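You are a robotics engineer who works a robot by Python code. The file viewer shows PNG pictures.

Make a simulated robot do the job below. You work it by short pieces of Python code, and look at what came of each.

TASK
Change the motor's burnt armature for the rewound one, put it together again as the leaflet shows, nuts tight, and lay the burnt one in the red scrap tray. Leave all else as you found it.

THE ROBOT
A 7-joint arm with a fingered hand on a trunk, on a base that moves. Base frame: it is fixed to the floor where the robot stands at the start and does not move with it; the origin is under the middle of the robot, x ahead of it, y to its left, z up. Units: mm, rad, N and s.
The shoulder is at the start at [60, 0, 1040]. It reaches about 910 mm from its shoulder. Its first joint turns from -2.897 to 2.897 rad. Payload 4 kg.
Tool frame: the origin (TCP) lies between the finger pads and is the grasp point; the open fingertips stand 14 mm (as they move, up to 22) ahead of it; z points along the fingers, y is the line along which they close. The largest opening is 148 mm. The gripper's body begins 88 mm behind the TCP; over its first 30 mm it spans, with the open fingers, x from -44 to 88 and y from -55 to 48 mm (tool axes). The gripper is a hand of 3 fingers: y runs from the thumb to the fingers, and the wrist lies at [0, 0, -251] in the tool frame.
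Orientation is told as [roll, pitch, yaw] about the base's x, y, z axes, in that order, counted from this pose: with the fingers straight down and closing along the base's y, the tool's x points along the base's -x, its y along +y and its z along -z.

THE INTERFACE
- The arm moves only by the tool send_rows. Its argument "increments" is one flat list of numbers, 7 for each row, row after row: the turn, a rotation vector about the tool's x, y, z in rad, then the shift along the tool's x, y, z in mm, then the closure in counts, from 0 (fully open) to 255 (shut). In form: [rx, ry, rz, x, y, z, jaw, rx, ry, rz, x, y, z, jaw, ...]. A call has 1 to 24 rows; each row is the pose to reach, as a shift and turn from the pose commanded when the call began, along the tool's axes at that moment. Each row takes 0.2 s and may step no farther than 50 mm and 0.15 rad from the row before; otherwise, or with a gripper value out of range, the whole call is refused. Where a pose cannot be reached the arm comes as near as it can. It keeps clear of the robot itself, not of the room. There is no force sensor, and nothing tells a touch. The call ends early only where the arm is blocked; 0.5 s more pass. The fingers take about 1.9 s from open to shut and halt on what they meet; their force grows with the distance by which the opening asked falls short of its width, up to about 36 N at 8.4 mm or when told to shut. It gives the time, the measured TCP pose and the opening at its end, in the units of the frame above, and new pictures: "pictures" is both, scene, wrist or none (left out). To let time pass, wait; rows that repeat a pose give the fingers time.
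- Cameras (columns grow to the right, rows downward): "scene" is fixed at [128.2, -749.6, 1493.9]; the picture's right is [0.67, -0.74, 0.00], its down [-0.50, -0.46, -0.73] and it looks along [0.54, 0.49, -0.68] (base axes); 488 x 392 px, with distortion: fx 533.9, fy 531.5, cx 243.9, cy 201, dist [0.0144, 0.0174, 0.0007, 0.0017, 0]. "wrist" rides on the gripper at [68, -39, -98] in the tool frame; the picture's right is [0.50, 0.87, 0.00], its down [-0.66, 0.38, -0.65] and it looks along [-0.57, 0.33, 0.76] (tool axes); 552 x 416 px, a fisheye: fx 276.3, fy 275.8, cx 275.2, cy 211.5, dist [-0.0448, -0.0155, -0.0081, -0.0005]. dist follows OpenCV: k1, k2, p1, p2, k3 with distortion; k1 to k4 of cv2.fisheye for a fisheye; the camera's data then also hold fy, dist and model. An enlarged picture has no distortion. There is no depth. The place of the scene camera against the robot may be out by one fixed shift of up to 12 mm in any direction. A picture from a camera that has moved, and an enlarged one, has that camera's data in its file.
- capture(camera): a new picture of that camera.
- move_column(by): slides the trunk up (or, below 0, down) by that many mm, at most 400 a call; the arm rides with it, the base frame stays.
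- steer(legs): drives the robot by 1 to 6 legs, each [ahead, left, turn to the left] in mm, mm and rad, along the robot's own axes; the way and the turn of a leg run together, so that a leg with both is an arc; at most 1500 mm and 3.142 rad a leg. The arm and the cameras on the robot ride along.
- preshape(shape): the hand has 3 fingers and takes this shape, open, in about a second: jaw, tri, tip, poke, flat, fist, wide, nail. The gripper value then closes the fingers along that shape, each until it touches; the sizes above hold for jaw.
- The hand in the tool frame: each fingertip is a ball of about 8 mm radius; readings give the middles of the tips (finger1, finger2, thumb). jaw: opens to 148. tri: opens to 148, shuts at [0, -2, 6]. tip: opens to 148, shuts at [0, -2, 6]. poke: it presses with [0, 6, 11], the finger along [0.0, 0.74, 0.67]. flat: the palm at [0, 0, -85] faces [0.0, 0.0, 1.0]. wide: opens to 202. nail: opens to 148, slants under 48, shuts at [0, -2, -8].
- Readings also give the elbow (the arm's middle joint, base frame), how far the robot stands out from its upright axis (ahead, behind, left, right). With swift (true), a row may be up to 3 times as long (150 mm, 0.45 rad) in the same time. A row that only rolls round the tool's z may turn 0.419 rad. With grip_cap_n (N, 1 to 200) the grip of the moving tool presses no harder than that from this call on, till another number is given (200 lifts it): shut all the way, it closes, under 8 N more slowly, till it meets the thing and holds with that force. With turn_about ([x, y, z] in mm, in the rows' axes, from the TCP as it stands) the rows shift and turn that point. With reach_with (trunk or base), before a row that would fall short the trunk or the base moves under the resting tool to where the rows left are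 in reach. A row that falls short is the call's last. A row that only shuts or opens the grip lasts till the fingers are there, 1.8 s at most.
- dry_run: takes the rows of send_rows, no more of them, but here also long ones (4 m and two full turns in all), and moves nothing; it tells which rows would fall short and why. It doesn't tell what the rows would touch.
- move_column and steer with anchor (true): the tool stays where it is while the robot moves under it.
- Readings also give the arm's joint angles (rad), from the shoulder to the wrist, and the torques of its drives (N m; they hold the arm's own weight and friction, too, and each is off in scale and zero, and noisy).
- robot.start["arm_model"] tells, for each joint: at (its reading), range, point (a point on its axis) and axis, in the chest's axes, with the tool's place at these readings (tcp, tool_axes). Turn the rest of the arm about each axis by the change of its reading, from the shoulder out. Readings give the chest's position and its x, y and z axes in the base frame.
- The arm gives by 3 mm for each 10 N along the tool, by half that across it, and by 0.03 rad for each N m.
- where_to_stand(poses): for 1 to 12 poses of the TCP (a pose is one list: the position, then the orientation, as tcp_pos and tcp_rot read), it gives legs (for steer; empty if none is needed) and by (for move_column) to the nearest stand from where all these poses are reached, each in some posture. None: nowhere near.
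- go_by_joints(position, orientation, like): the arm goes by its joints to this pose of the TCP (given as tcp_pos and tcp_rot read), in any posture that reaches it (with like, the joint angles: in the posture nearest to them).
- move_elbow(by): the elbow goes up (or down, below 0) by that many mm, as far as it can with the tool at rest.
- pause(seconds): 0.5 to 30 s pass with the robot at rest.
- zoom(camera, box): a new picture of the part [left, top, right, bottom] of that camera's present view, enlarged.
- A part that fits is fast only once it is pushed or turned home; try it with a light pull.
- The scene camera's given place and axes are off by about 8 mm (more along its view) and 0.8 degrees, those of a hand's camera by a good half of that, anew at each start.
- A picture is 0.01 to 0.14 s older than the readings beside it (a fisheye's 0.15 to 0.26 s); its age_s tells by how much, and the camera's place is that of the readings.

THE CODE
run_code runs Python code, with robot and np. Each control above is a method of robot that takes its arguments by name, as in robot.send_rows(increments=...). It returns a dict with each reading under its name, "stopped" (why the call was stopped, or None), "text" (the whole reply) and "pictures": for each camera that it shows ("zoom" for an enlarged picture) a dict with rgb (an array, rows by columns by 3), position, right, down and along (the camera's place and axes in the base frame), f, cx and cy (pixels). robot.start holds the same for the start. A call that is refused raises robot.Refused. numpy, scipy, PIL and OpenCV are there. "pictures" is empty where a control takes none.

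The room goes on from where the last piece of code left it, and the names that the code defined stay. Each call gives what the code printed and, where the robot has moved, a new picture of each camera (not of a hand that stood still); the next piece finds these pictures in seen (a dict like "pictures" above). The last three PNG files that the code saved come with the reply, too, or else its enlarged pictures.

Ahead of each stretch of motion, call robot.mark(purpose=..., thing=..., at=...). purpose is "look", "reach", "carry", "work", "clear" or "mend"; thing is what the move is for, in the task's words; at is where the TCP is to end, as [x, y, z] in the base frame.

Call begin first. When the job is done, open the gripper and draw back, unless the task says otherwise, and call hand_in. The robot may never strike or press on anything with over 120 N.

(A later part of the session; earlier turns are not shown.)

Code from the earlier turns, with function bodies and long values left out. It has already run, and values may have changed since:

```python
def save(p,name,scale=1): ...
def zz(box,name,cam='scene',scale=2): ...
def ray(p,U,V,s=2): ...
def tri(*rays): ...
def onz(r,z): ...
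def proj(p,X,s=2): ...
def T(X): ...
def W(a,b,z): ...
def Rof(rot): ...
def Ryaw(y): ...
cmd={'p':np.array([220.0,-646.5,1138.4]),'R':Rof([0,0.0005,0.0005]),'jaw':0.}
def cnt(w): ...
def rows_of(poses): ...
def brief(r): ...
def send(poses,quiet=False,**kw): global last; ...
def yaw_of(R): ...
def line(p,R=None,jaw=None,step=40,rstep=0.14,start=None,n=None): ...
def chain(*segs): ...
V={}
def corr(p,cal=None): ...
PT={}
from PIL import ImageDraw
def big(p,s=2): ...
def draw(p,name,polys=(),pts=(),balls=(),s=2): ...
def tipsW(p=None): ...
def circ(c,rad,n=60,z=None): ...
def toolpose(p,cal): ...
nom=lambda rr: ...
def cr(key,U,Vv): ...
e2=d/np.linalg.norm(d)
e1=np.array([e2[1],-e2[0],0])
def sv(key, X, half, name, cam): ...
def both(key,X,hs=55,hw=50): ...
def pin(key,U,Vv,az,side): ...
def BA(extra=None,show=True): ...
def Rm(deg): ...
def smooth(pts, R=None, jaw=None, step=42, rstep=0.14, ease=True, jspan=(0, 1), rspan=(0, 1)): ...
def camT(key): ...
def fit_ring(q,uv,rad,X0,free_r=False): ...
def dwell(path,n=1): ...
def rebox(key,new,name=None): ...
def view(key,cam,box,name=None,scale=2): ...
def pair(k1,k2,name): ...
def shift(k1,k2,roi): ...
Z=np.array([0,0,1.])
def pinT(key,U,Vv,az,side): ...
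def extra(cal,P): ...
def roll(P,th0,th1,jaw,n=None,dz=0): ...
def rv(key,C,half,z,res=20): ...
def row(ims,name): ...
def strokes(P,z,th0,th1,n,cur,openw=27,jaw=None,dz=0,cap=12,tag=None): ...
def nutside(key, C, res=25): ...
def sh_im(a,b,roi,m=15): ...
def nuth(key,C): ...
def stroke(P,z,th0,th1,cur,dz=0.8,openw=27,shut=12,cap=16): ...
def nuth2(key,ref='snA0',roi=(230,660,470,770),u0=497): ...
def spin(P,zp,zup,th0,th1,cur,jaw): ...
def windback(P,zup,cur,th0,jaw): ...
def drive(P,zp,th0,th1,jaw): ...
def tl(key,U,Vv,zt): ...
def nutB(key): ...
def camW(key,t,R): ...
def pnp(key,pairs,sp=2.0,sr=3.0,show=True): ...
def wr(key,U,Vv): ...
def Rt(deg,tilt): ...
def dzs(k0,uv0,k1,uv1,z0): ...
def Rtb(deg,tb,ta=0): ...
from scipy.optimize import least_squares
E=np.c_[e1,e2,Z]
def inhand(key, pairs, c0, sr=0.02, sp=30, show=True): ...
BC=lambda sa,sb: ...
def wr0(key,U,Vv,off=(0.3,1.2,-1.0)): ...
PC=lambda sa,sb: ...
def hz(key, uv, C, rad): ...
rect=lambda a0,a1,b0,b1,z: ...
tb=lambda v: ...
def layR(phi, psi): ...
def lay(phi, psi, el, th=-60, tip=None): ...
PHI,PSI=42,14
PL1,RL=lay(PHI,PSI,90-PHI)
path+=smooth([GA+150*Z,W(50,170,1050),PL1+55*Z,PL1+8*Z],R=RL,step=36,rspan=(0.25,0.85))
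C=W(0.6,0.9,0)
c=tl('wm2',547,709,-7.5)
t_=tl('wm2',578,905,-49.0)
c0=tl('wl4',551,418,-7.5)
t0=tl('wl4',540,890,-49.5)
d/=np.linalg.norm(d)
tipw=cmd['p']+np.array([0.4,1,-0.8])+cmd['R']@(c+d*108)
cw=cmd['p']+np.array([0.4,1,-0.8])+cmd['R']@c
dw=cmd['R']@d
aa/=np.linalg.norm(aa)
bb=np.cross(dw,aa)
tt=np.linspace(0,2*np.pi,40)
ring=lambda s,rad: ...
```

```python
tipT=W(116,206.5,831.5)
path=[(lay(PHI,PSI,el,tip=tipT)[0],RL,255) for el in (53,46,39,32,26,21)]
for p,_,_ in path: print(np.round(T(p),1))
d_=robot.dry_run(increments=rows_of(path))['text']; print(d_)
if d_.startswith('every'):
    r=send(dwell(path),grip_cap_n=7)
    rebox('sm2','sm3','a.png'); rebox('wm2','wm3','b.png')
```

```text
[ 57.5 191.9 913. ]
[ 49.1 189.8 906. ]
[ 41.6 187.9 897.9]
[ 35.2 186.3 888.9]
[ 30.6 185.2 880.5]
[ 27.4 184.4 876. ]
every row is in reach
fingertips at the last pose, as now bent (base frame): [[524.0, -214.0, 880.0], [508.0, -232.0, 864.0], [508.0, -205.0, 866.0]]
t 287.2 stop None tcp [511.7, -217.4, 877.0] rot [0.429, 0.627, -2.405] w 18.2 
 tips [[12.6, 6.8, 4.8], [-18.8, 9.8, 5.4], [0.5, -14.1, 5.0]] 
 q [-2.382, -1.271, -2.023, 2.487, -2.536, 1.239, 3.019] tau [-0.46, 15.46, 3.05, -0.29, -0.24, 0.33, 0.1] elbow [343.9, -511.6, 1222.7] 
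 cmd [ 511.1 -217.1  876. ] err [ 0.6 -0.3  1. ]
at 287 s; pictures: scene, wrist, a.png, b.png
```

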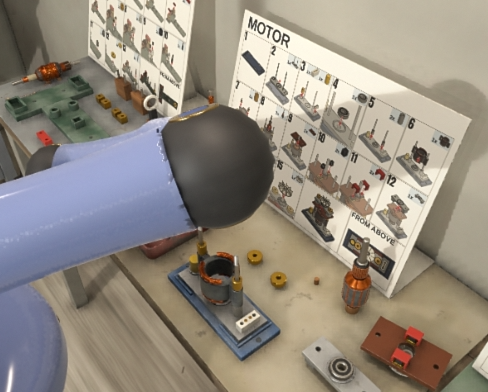

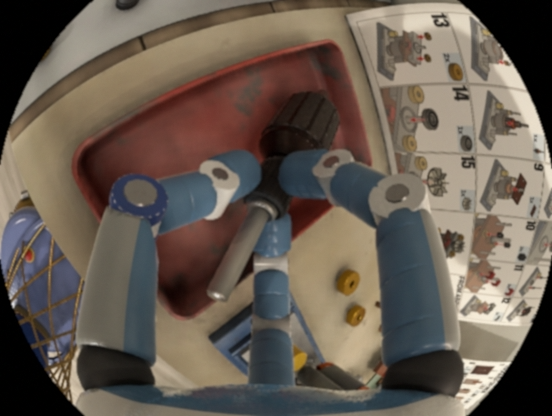

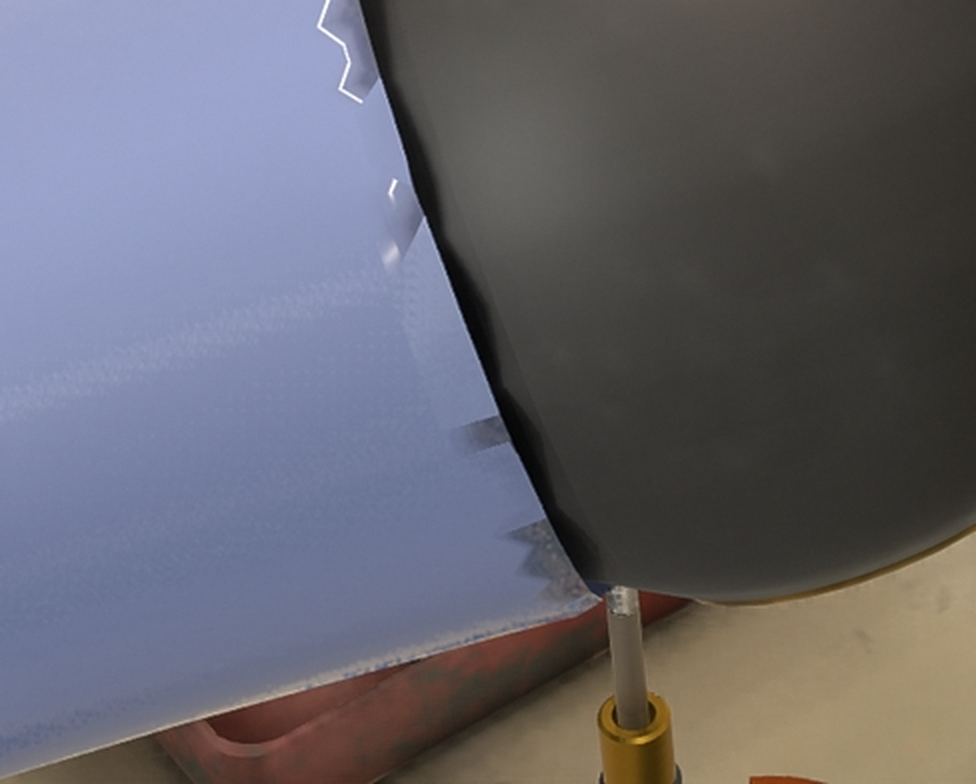

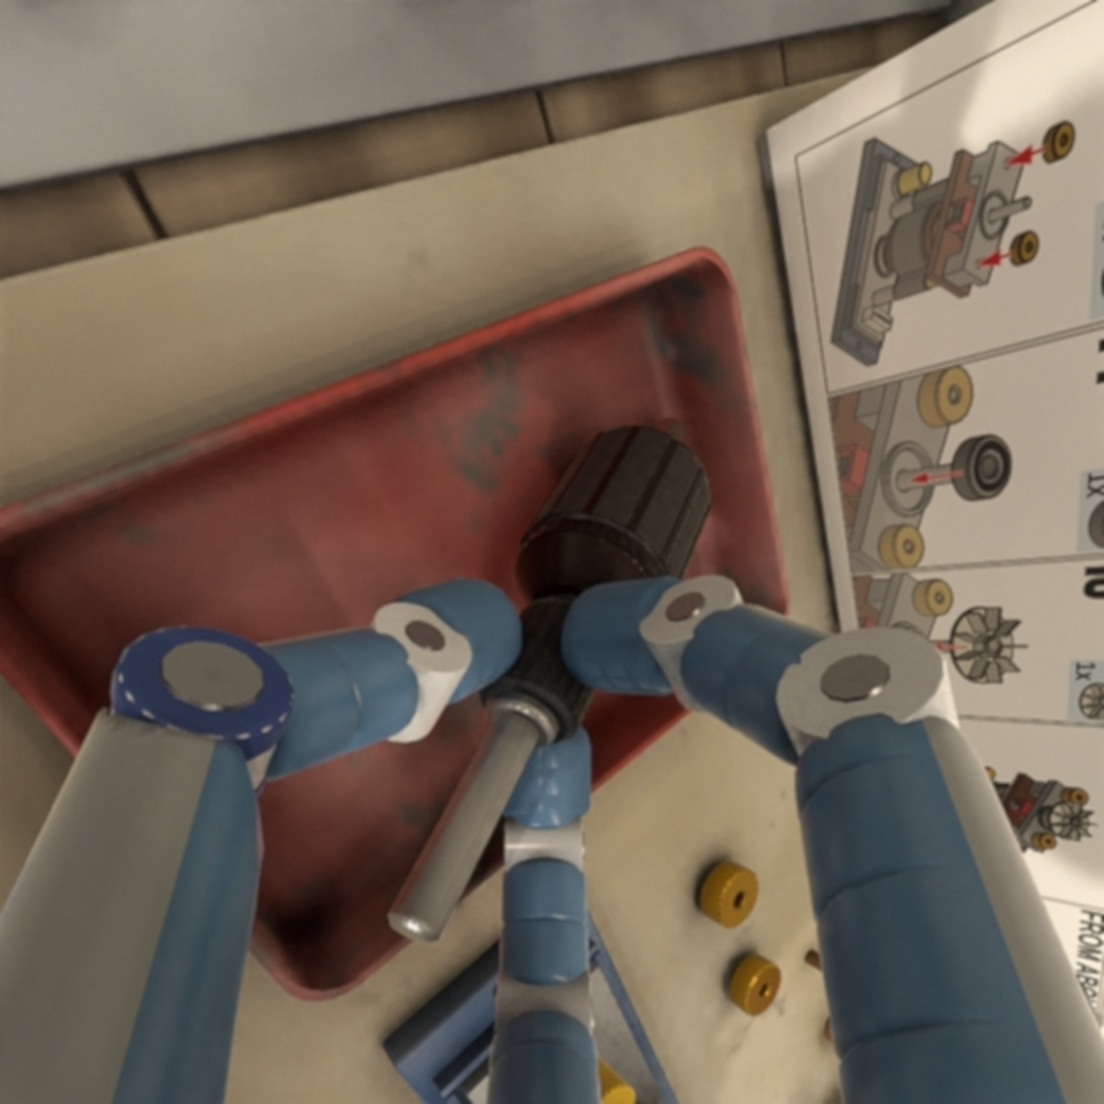

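```python
p=cmd['p']
robot.mark(purpose='clear',thing='burnt armature',at=[float(x) for x in p+60*Z])
r=send([(p,RL,cnt(24)),(p-1*Z,RL,cnt(31)),(p-2*Z,RL,cnt(38)),(p-2*Z,RL,cnt(45)),(p-2*Z,RL,cnt(48))])
rebox('wm2','wm4','b.png')
```

```text
t 289.3 stop None tcp [511.1, -215.7, 872.9] rot [0.425, 0.617, -2.408] w 48.1 
 tips [[27.4, 16.4, 6.8], [-28.5, 16.1, 6.3], [-0.8, -32.4, 6.0]] 
 q [-2.386, -1.272, -2.026, 2.482, -2.532, 1.237, 3.016] tau [-0.13, 16.85, 4.16, 0.04, -0.51, 0.25, 0.06] elbow [344.6, -510.1, 1222.3] 
 cmd [ 511.1 -217.1  874. ] err [ 0.   1.4 -1.1]
at 289 s; pictures: scene, wrist, b.png
```

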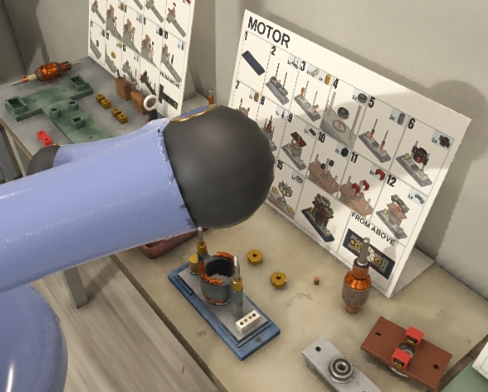

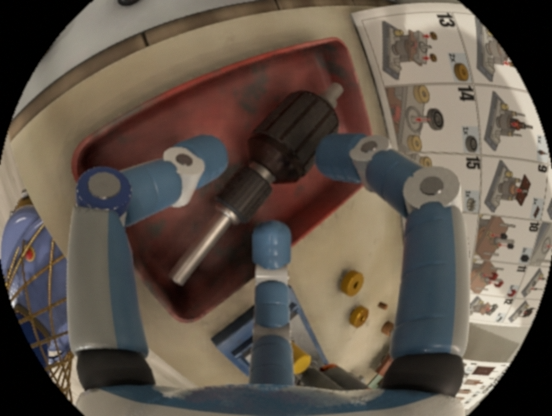

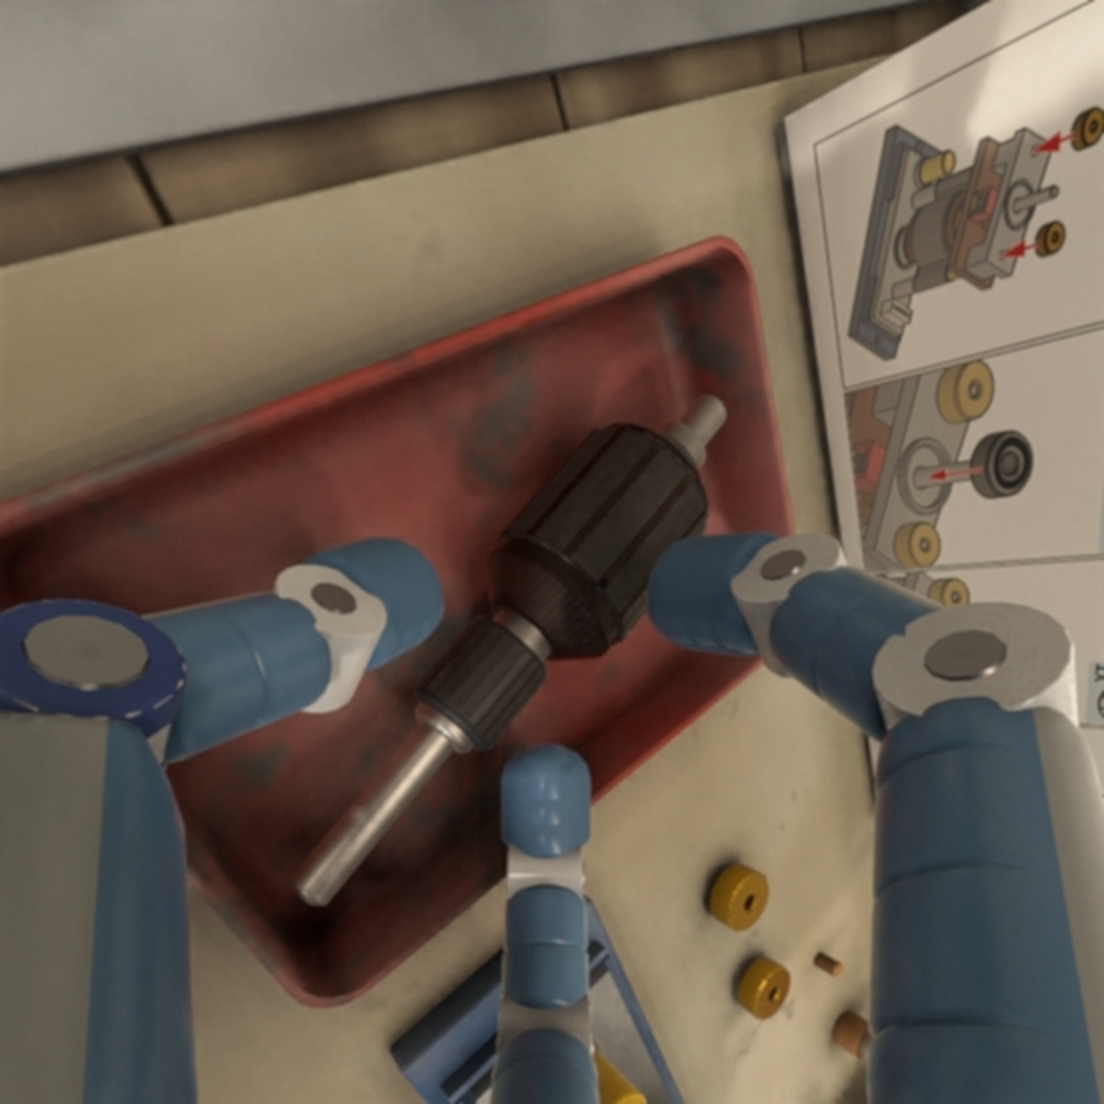

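```python
RN=Rm(0)
GN=W(146.7,-127.2,929.5)-np.array([0.3,0.8,-1.2])
u=np.cos(np.radians(PSI))*e1+np.sin(np.radians(PSI))*e2
p=cmd['p']
path=[(p+12*Z+5*u,lay(PHI-4,PSI,20)[1],cnt(48)),(p+36*Z+14*u,lay(PHI-11,PSI,20)[1],cnt(48))]
keep=dict(cmd); cmd['p'],cmd['R']=path[-1][0],path[-1][1]
path2=smooth([W(75,150,1010),W(140,-115,1025),GN+65*Z,GN+20*Z],R=RN,jaw=cnt(44),step=42,rspan=(0,0.72))
cmd.update(keep)
for p_,R,j in path+path2: print(np.round(T(p_)),np.round(E.T@R[:,2],2))
d_=robot.dry_run(increments=rows_of(path+path2))['text']; print(d_)
if d_.startswith('every'):
    robot.mark(purpose='reach',thing='rewound armature',at=[float(x) for x in GN])
    r=send(dwell(path+path2))
    both('n1',W(146.7,-127.2,925),65,60)
```

```text
[ 32. 186. 886.] [ 0.6  0.1 -0.8]
[ 41. 188. 910.] [ 0.5  0.1 -0.9]
[ 47. 181. 928.] [ 0.5  0.1 -0.9]
[ 59. 168. 963.] [ 0.4  0.1 -0.9]
[ 71. 153. 997.] [ 0.3  0.1 -0.9]
[  82.  120. 1012.] [ 0.3  0.1 -0.9]
[  92.   82. 1014.] [ 0.2  0.1 -1. ]
[ 101.   43. 1016.] [ 0.2  0.1 -1. ]
[ 111.    5. 1018.] [ 0.1  0.1 -1. ]
[ 120.  -33. 1020.] [ 0.1  0.  -1. ]
[ 129.  -72. 1023.] [ 0.  0. -1.]
[ 139. -110. 1023.] [ 0.  0. -1.]
[ 146. -127.  990.] [ 0.  0. -1.]
[ 147. -128.  964.] [ 0.  0. -1.]
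[ 147. -128.  951.] [ 0.  0. -1.]
every row is in reach
fingertips at the last pose, as now bent (base frame): [[596.0, -520.0, 943.0], [586.0, -574.0, 943.0], [544.0, -539.0, 943.0]]
t 292.8 stop None tcp [576.0, -546.5, 950.3] rot [-0.001, 0.003, -1.742] w 43.7 
 tips [[25.7, 15.9, 5.3], [-27.1, 15.7, 5.7], [-0.1, -29.7, 5.7]] 
 q [-2.014, -1.253, -1.789, 1.415, -1.216, 1.415, 0.398] tau [0.26, 23.61, 5.13, -1.56, -0.1, -0.02, 0.11] elbow [254.1, -585.4, 1239.7] 
 cmd [ 575.3 -545.3  950.7] err [ 0.7 -1.2 -0.4]
at 293 s; pictures: scene, wrist, a.png, b.png
```

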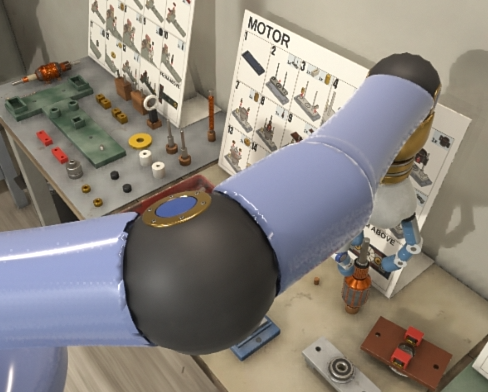

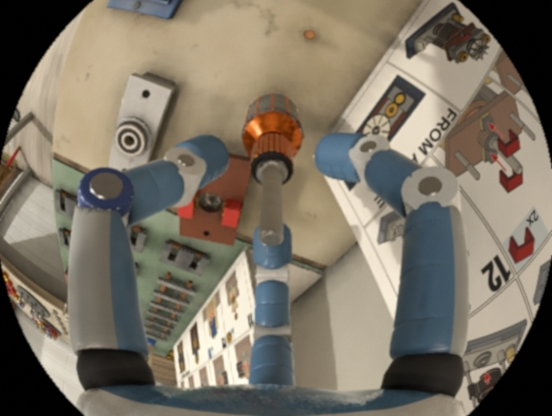

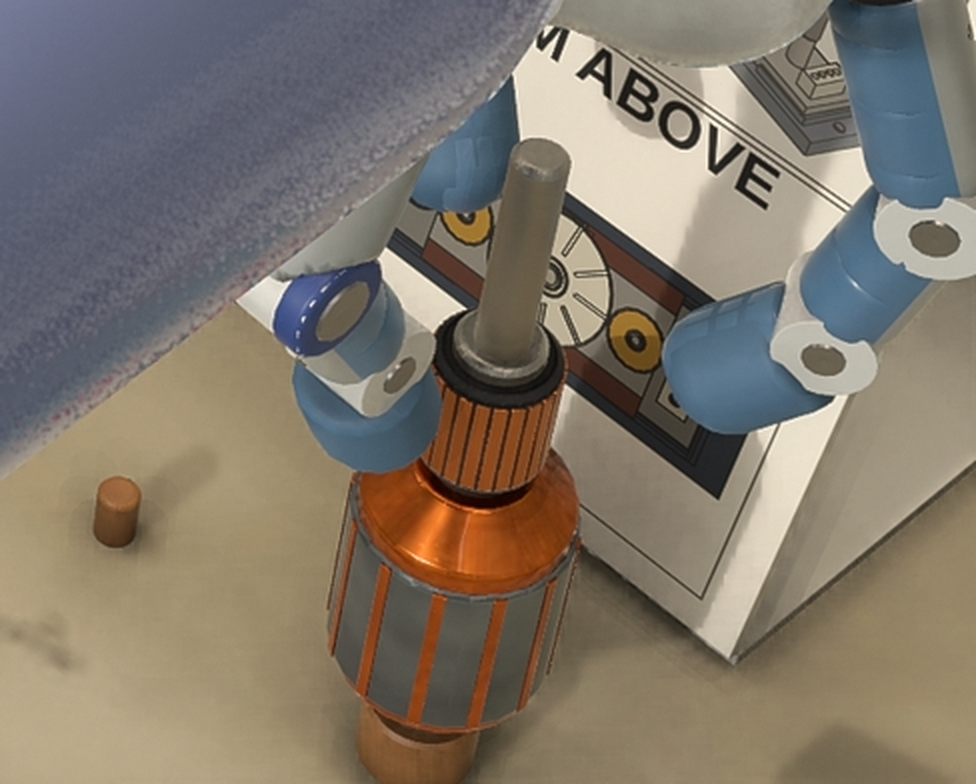

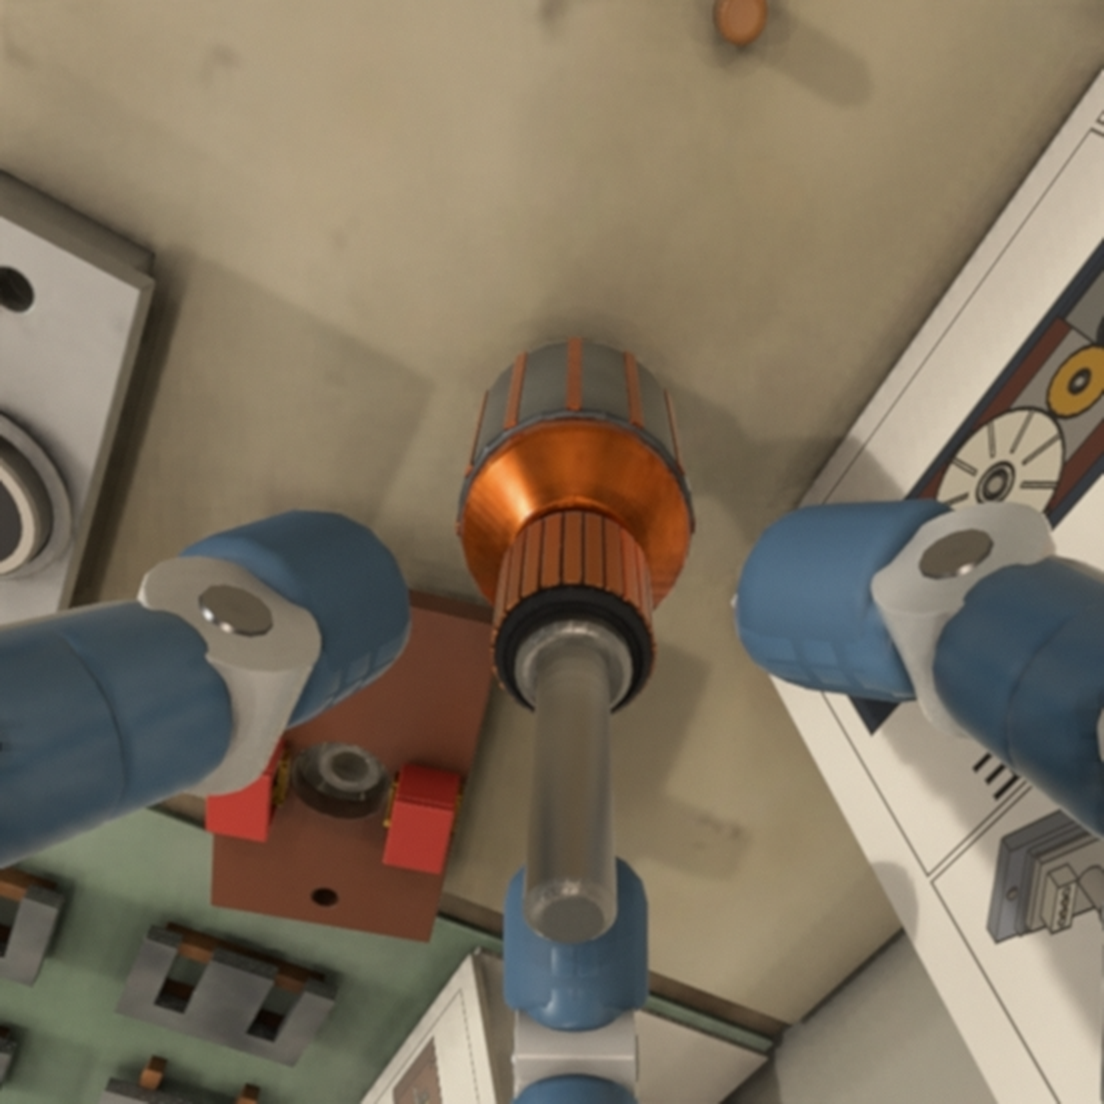

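```python
def armfit(key,top,near,sides,tilt=False,x0=(0,0,-30)):
    # top: pixel of the shaft's end; near: [(depth below the end, radius, pixel of the ring's uppermost point)]; sides: [(depth, radius, left u, right u)]
    q=camT(key); tt=np.linspace(0,2*np.pi,361)
    def f(x):
        d=np.array([x[3],x[4],1.]); d/=np.linalg.norm(d); a=np.cross([0,1,0],d); a/=np.linalg.norm(a); b=np.cross(d,a)
        ring=lambda s,rad:proj(q,x[:3]+d*s+rad*(np.outer(np.cos(tt),a)+np.outer(np.sin(tt),b)))
        o=list(proj(q,x[:3])[0]-np.array(top))
        for s,rad,v in near: o.append(ring(s,rad)[:,1].min()-v)
        for s,rad,l,r_ in sides:
            g=ring(s,rad); o+= [(g[:,0].min()+g[:,0].max()-l-r_)/2, (g[:,0].max()-g[:,0].min()-(r_-l))/2]
        return np.r_[np.array(o)/1.5,x[3:]/(0.1 if tilt else 0.002)]
    s=least_squares(f,np.r_[x0,0,0]); print(key,np.round(s.x[:3],2),'tilt mrad',np.round(s.x[3:]*1000,1),'res',np.round(s.fun[:-2]*1.5,1),'sd',np.round(np.sqrt(np.diag(np.linalg.inv(s.jac.T@s.jac)))*[1,1,1,1e3,1e3],1))
    return s.x
x=armfit('wn1',(572,918),[(46.8,10.9,584),(67.8,10.9,508),(83.8,19.3,412),(118.8,19.3,340)],[(42.5,7.4,515,633),(46.8,10.9,492,656),(83.8,19.3,457,695)])
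print(tb(x[:3]))
x=armfit('wl1',(562,957),[(46.8,10.9,612),(67.8,10.9,531)],[(42.5,7.4,511,635),(46.8,10.9,488,660)])
tw=[cmd['p']+np.array([0.5,-0.5,-0.8])+cmd['R']@t for t in nom(30)]
_=draw(V['sn1'],'a.png',balls=[(x_,8) for x_ in tw],polys=[circ(PT['arm'],10.9,z=933.5)])
```

```text
wn1 [  0.9   0.6 -30. ] tilt mrad [-0.7 -1. ] res [-1.2 -0.9 -0.3  3.7 -1.3 -1.   0.4 -1.4  0.7  0.8  0.5  2.6] sd [0.3 0.2 0.4 1.9 1.7]
[ 0.6  0.9 30. ]
wl1 [ -1.6  -0.5 -29.6] tilt mrad [0.5 0.5] res [ 0.8  0.6 -2.7  2.1 -0.4 -2.2 -0.7  0.1] sd [0.3 0.2 0.5 1.9 1.8]
at 293 s; pictures: a.png
```

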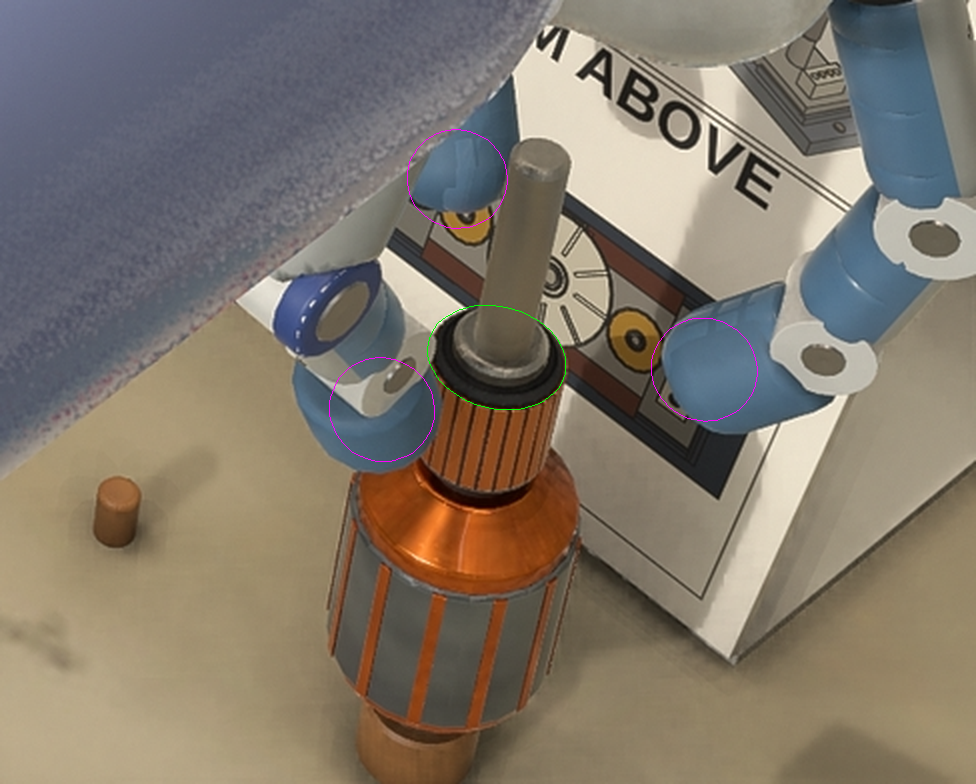

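```python
GN=cmd['p']+0.1*e1+0.6*e2; GN[2]=929.7
robot.mark(purpose='reach',thing='rewound armature',at=[float(x) for x in GN])
r=send([(GN+7*Z,RN,cnt(36)),(GN,RN,cnt(29)),(GN,RN,cnt(27)),(GN,RN,255)],grip_cap_n=12)
print(np.linalg.norm(np.array(r['fingertips'])[:,:2],axis=1))
view('wn2a','wrist',[200,70,345,310],'c.png')
robot.mark(purpose='carry',thing='rewound armature',at=[float(x) for x in W(0.6,0.9,946)])
r=send([(GN+dz*Z,RN,255) for dz in (2,6,12,20)])
print(np.linalg.norm(np.array(r['fingertips'])[:,:2],axis=1))
sv('sn3',W(146.7,-127.2,885),65,'a.png','scene'); rebox('wn2a','wn3a','b.png')
```

```text
t 294.4 stop None tcp [576.7, -544.4, 928.7] rot [-0.002, 0.004, -1.744] w 26.7 
 tips [[13.2, 8.1, 2.6], [-14.1, 8.3, 3.3], [0.0, -17.4, 3.9]] 
 q [-2.03, -1.227, -1.874, 1.431, -1.175, 1.337, 0.391] tau [-0.37, 23.84, 5.29, -1.85, -0.07, 0.03, 0.06] elbow [254.8, -579.2, 1243.2] 
 cmd [ 575.5 -544.7  929.7] err [ 1.2  0.3 -1. ]
[15.5 16.4 17.4]
t 295.6 stop None tcp [574.6, -543.5, 949.7] rot [-0.002, 0.004, -1.744] w 26.5 
 tips [[13.2, 8.1, 2.6], [-14.1, 8.3, 3.3], [0.0, -17.4, 3.9]] 
 q [-2.025, -1.197, -1.854, 1.424, -1.148, 1.365, 0.382] tau [-0.03, 26.44, 6.1, -2.25, -0.09, 0.03, 0.07] elbow [255.0, -580.8, 1249.0] 
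 cmd [ 575.5 -544.7  949.7] err [-0.9  1.2  0. ]
[15.5 16.4 17.4]
at 296 s; pictures: scene, wrist, c.png, a.png, b.png
```

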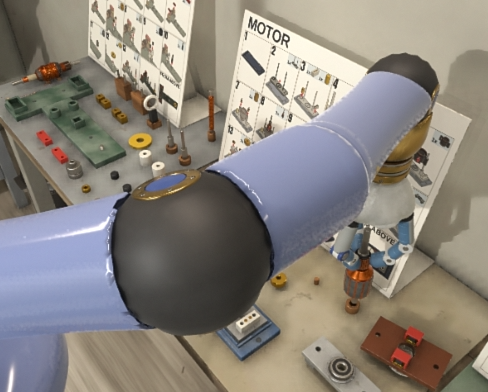

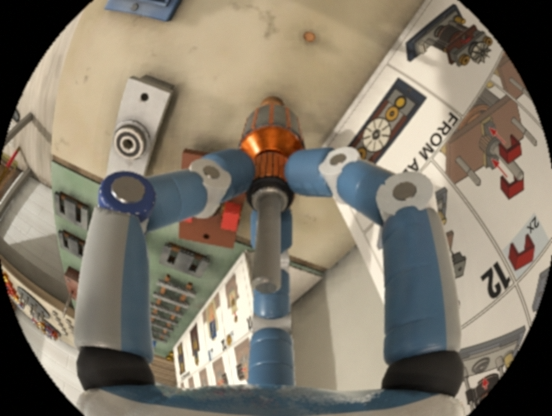

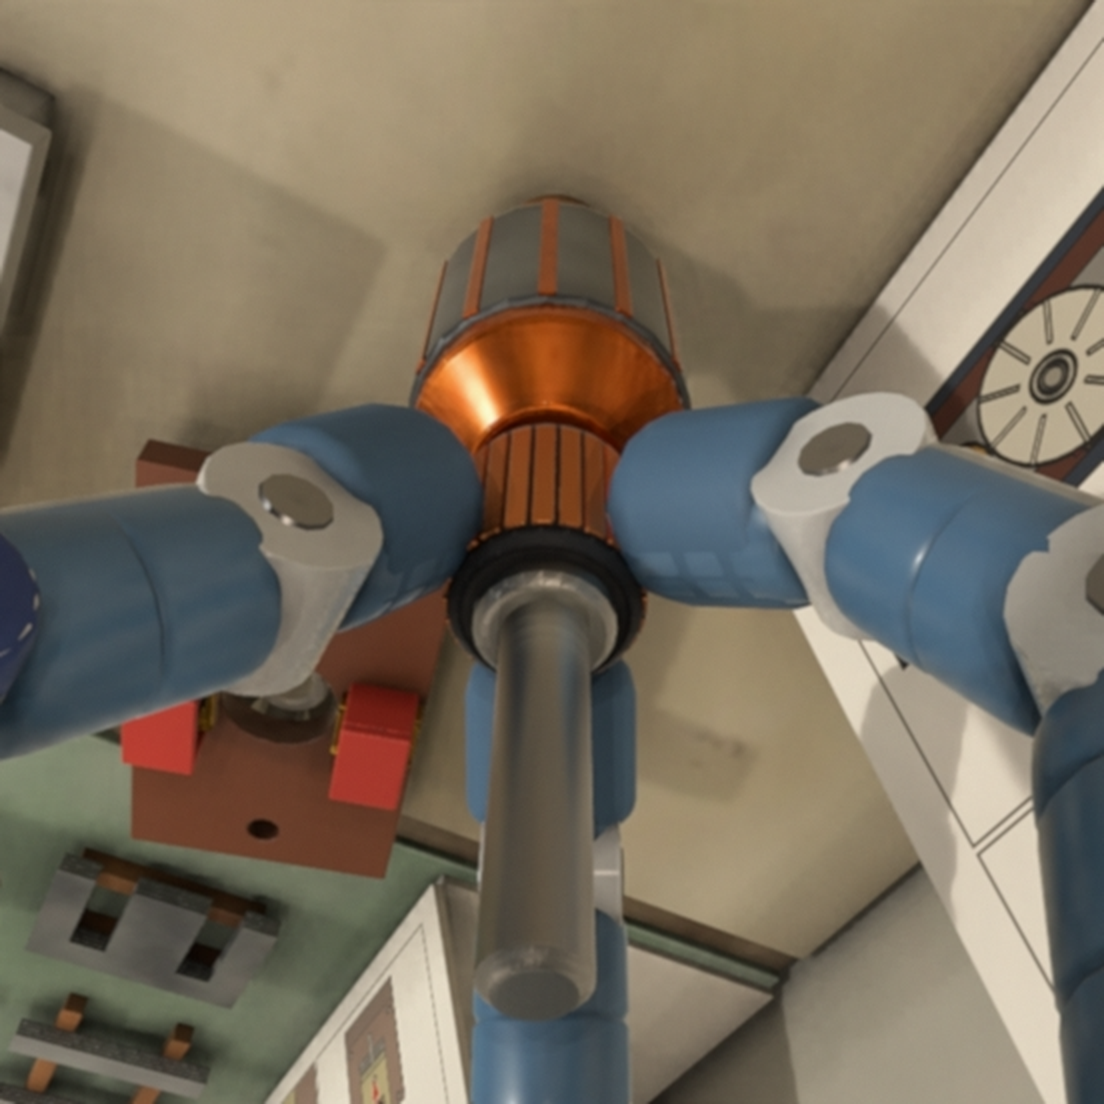

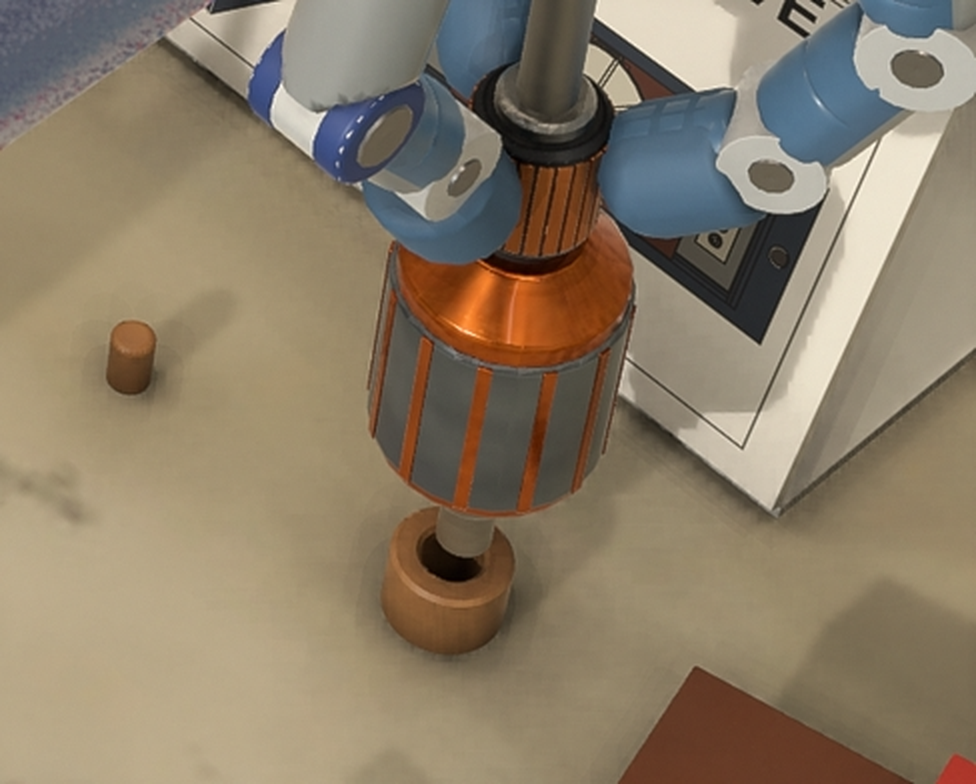

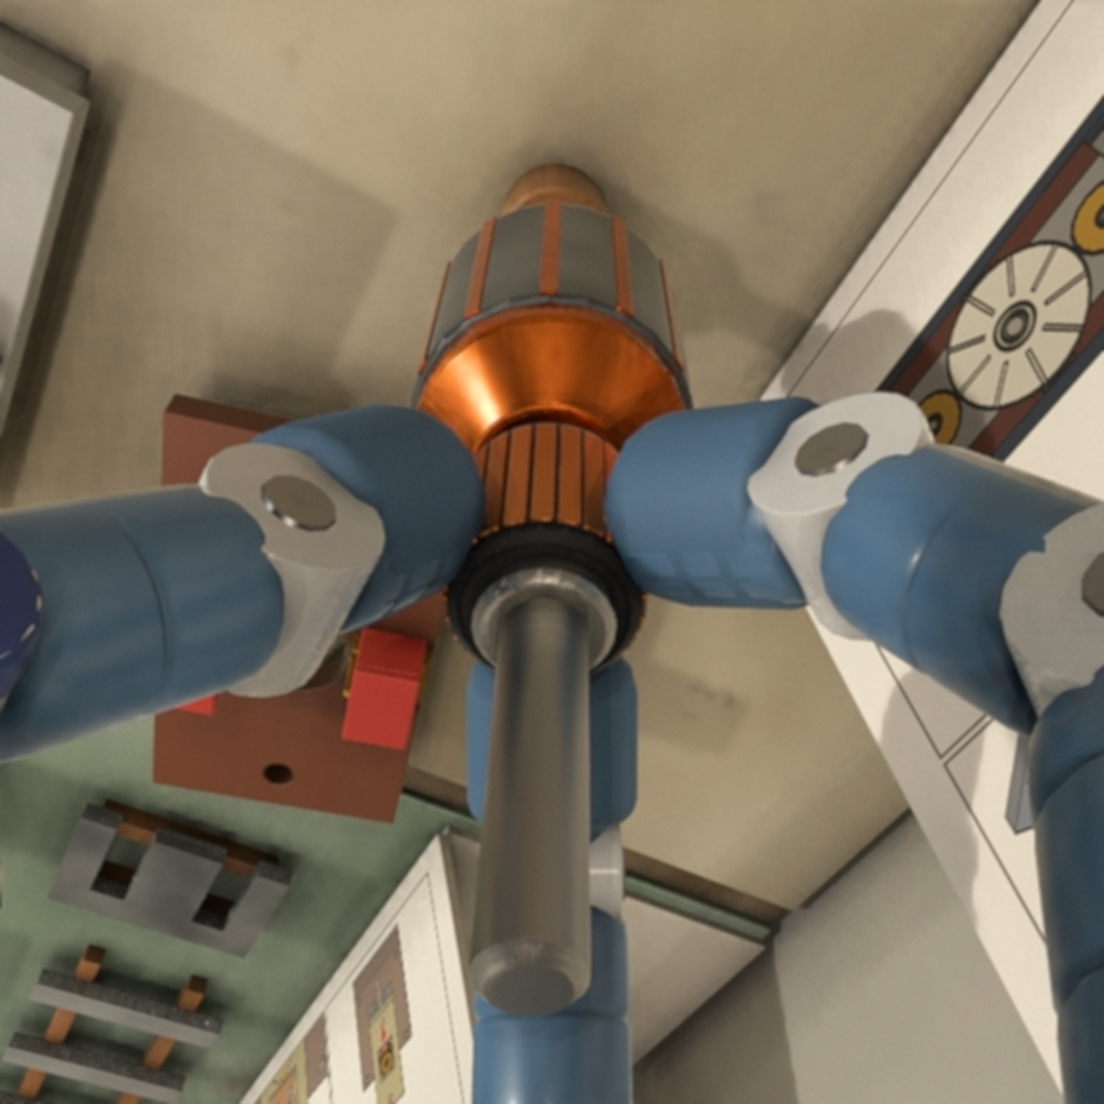

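```python
x=armfit('wn3a',(531,985),[(46.8,10.9,521),(67.8,10.9,421),(83.8,19.3,294),(118.8,19.3,199)],[(0.9,4.4,471,591),(42.5,7.4,471,617),(46.8,10.9,443,646)],tilt=True,x0=(0,0,-53))
d=np.array([x[3],x[4],1.]); d/=np.linalg.norm(d)
for s in (0,57,101,151): print(s,np.round(x[:3]+d*s,1),tb(x[:3]+d*s))
# overlay on both pictures
def armpolys(P,R,x):
    d=np.array([x[3],x[4],1.]); d/=np.linalg.norm(d); a=np.cross([0,1,0],d); a/=np.linalg.norm(a); b=np.cross(d,a); tt=np.linspace(0,2*np.pi,50)
    return [P+(R@(x[:3]+d*s+rad*(np.outer(np.cos(tt),a)+np.outer(np.sin(tt),b))).T).T for s,rad in [(0.9,4.4),(42.5,7.4),(46.8,10.9),(67.8,10.9),(83.8,19.3),(118.8,19.3),(150,4.4)]]
_=draw(V['sn3'],'a.png',polys=armpolys(cmd['p']+np.array([0.3,0.3,-0.4]),cmd['R'],x))
im=big(V['wn3a'],2); dd=ImageDraw.Draw(im)
for P_ in armpolys(np.zeros(3),np.eye(3),x): dd.line([tuple(u_) for u_ in proj(camT('wn3a'),P_)],fill='lime')
im.save('b.png')
```

```text
wn3a [  0.2  -0.4 -50.7] tilt mrad [-3.6  9.4] res [-0.2  0.3 -0.5 -0.4  0.2  0.3  0.2 -1.6 -0.2 -1.6  0.2  0.9] sd [0.5 0.3 0.4 4.7 3.5]
0 [  0.2  -0.4 -50.7] [-0.4  0.2 50.7]
57 [0.  0.2 6.3] [ 0.2  0.  -6.3]
101 [-0.2  0.6 50.3] [  0.6  -0.2 -50.3]
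151 [ -0.3   1.  100.2] [   1.    -0.3 -100.2]
at 296 s; pictures: a.png, b.png
```

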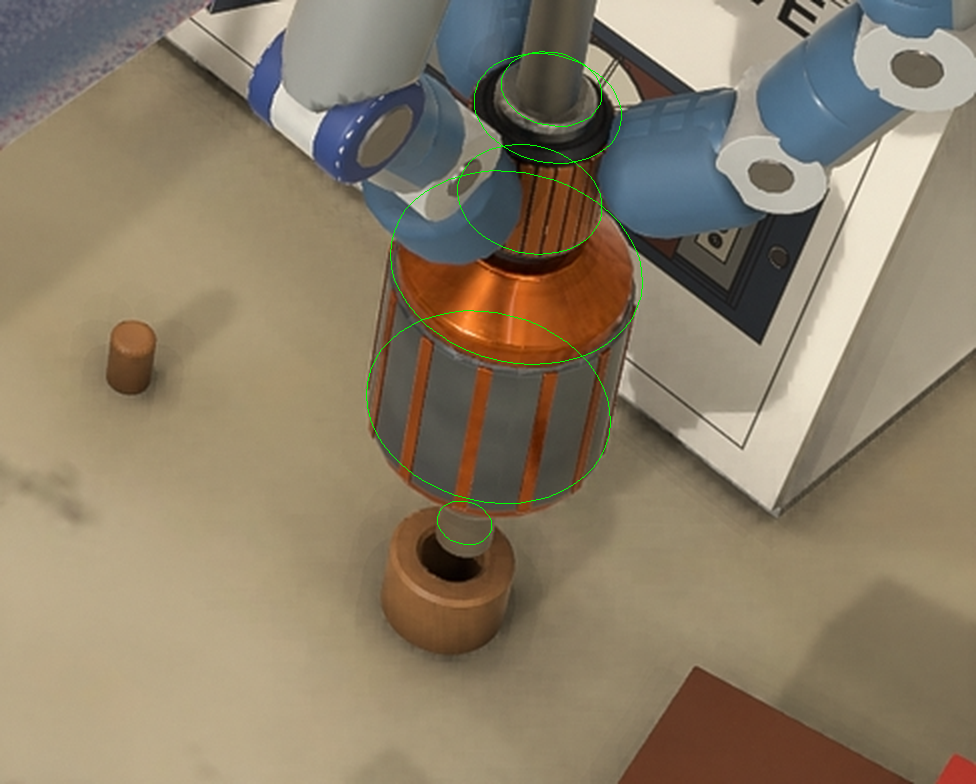

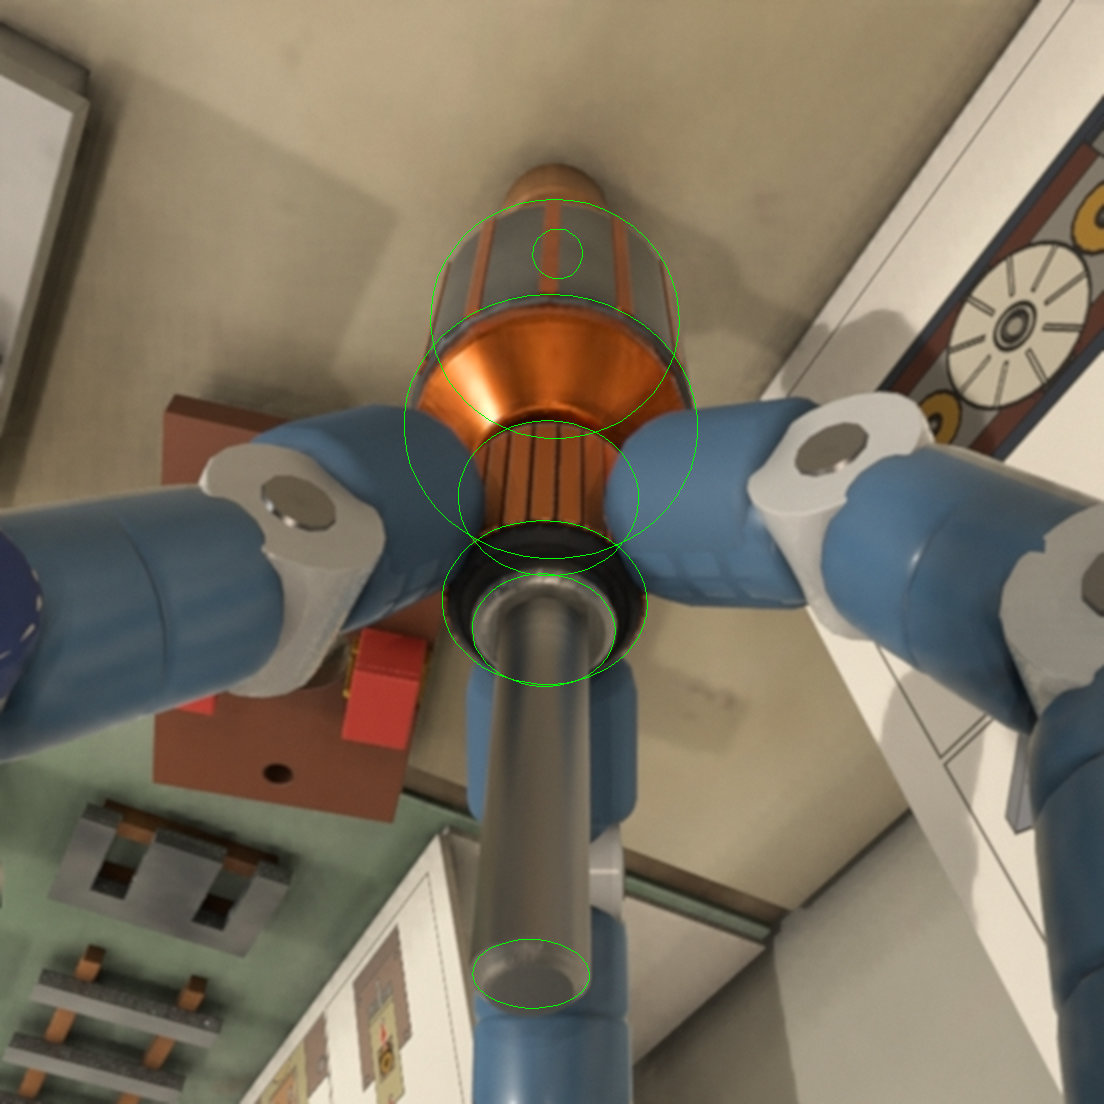

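```python
SAt,SBt=W(0.7,-40.0,976.5),W(0.4,41.5,976.9)
AN=W(0.6-1.0,0.8+0.3,945.6)-np.array([0.2,1.8,-1.0])
RN2=Rtb(0,0,0.5)
print(np.round(E.T@RN2@d,4))
path=smooth([GN+95*Z,W(80,-8,1042),AN+98*Z,AN+88*Z],R=RN2,step=32)
for p_,R,j in path: print(np.round(T(p_)))
r=send(dwell(path))
sv('so1',W(0,0,930),75,'a.png','scene'); view('wo1','wrist',[190,20,355,260],'b.png')
```

```text
[ 0. -0. -1.]
[ 147. -127.  965.]
[ 147. -127.  995.]
[ 142. -118. 1023.]
[ 127.  -93. 1030.]
[ 113.  -66. 1034.]
[  98.  -40. 1037.]
[  80.  -16. 1041.]
[  52.   -5. 1043.]
[  22.   -3. 1044.]
[   2.   -1. 1044.]
[  -0.   -1. 1035.]
t 298.3 stop None tcp [453.6, -393.6, 1031.8] rot [-0.01, -0.004, -1.742] w 25.3 
 tips [[13.2, 9.2, 1.7], [-13.9, 7.7, 3.9], [0.0, -17.4, 3.9]] 
 q [-1.803, -0.885, -1.557, 2.051, -0.934, 1.292, 0.794] tau [-0.37, 14.76, 5.12, -3.48, -0.02, 0.14, 0.01] elbow [180.6, -555.2, 1353.3] 
 cmd [ 452.3 -394.8 1034.6] err [ 1.3  1.2 -2.8]
at 298 s; pictures: scene, wrist, a.png, b.png
```

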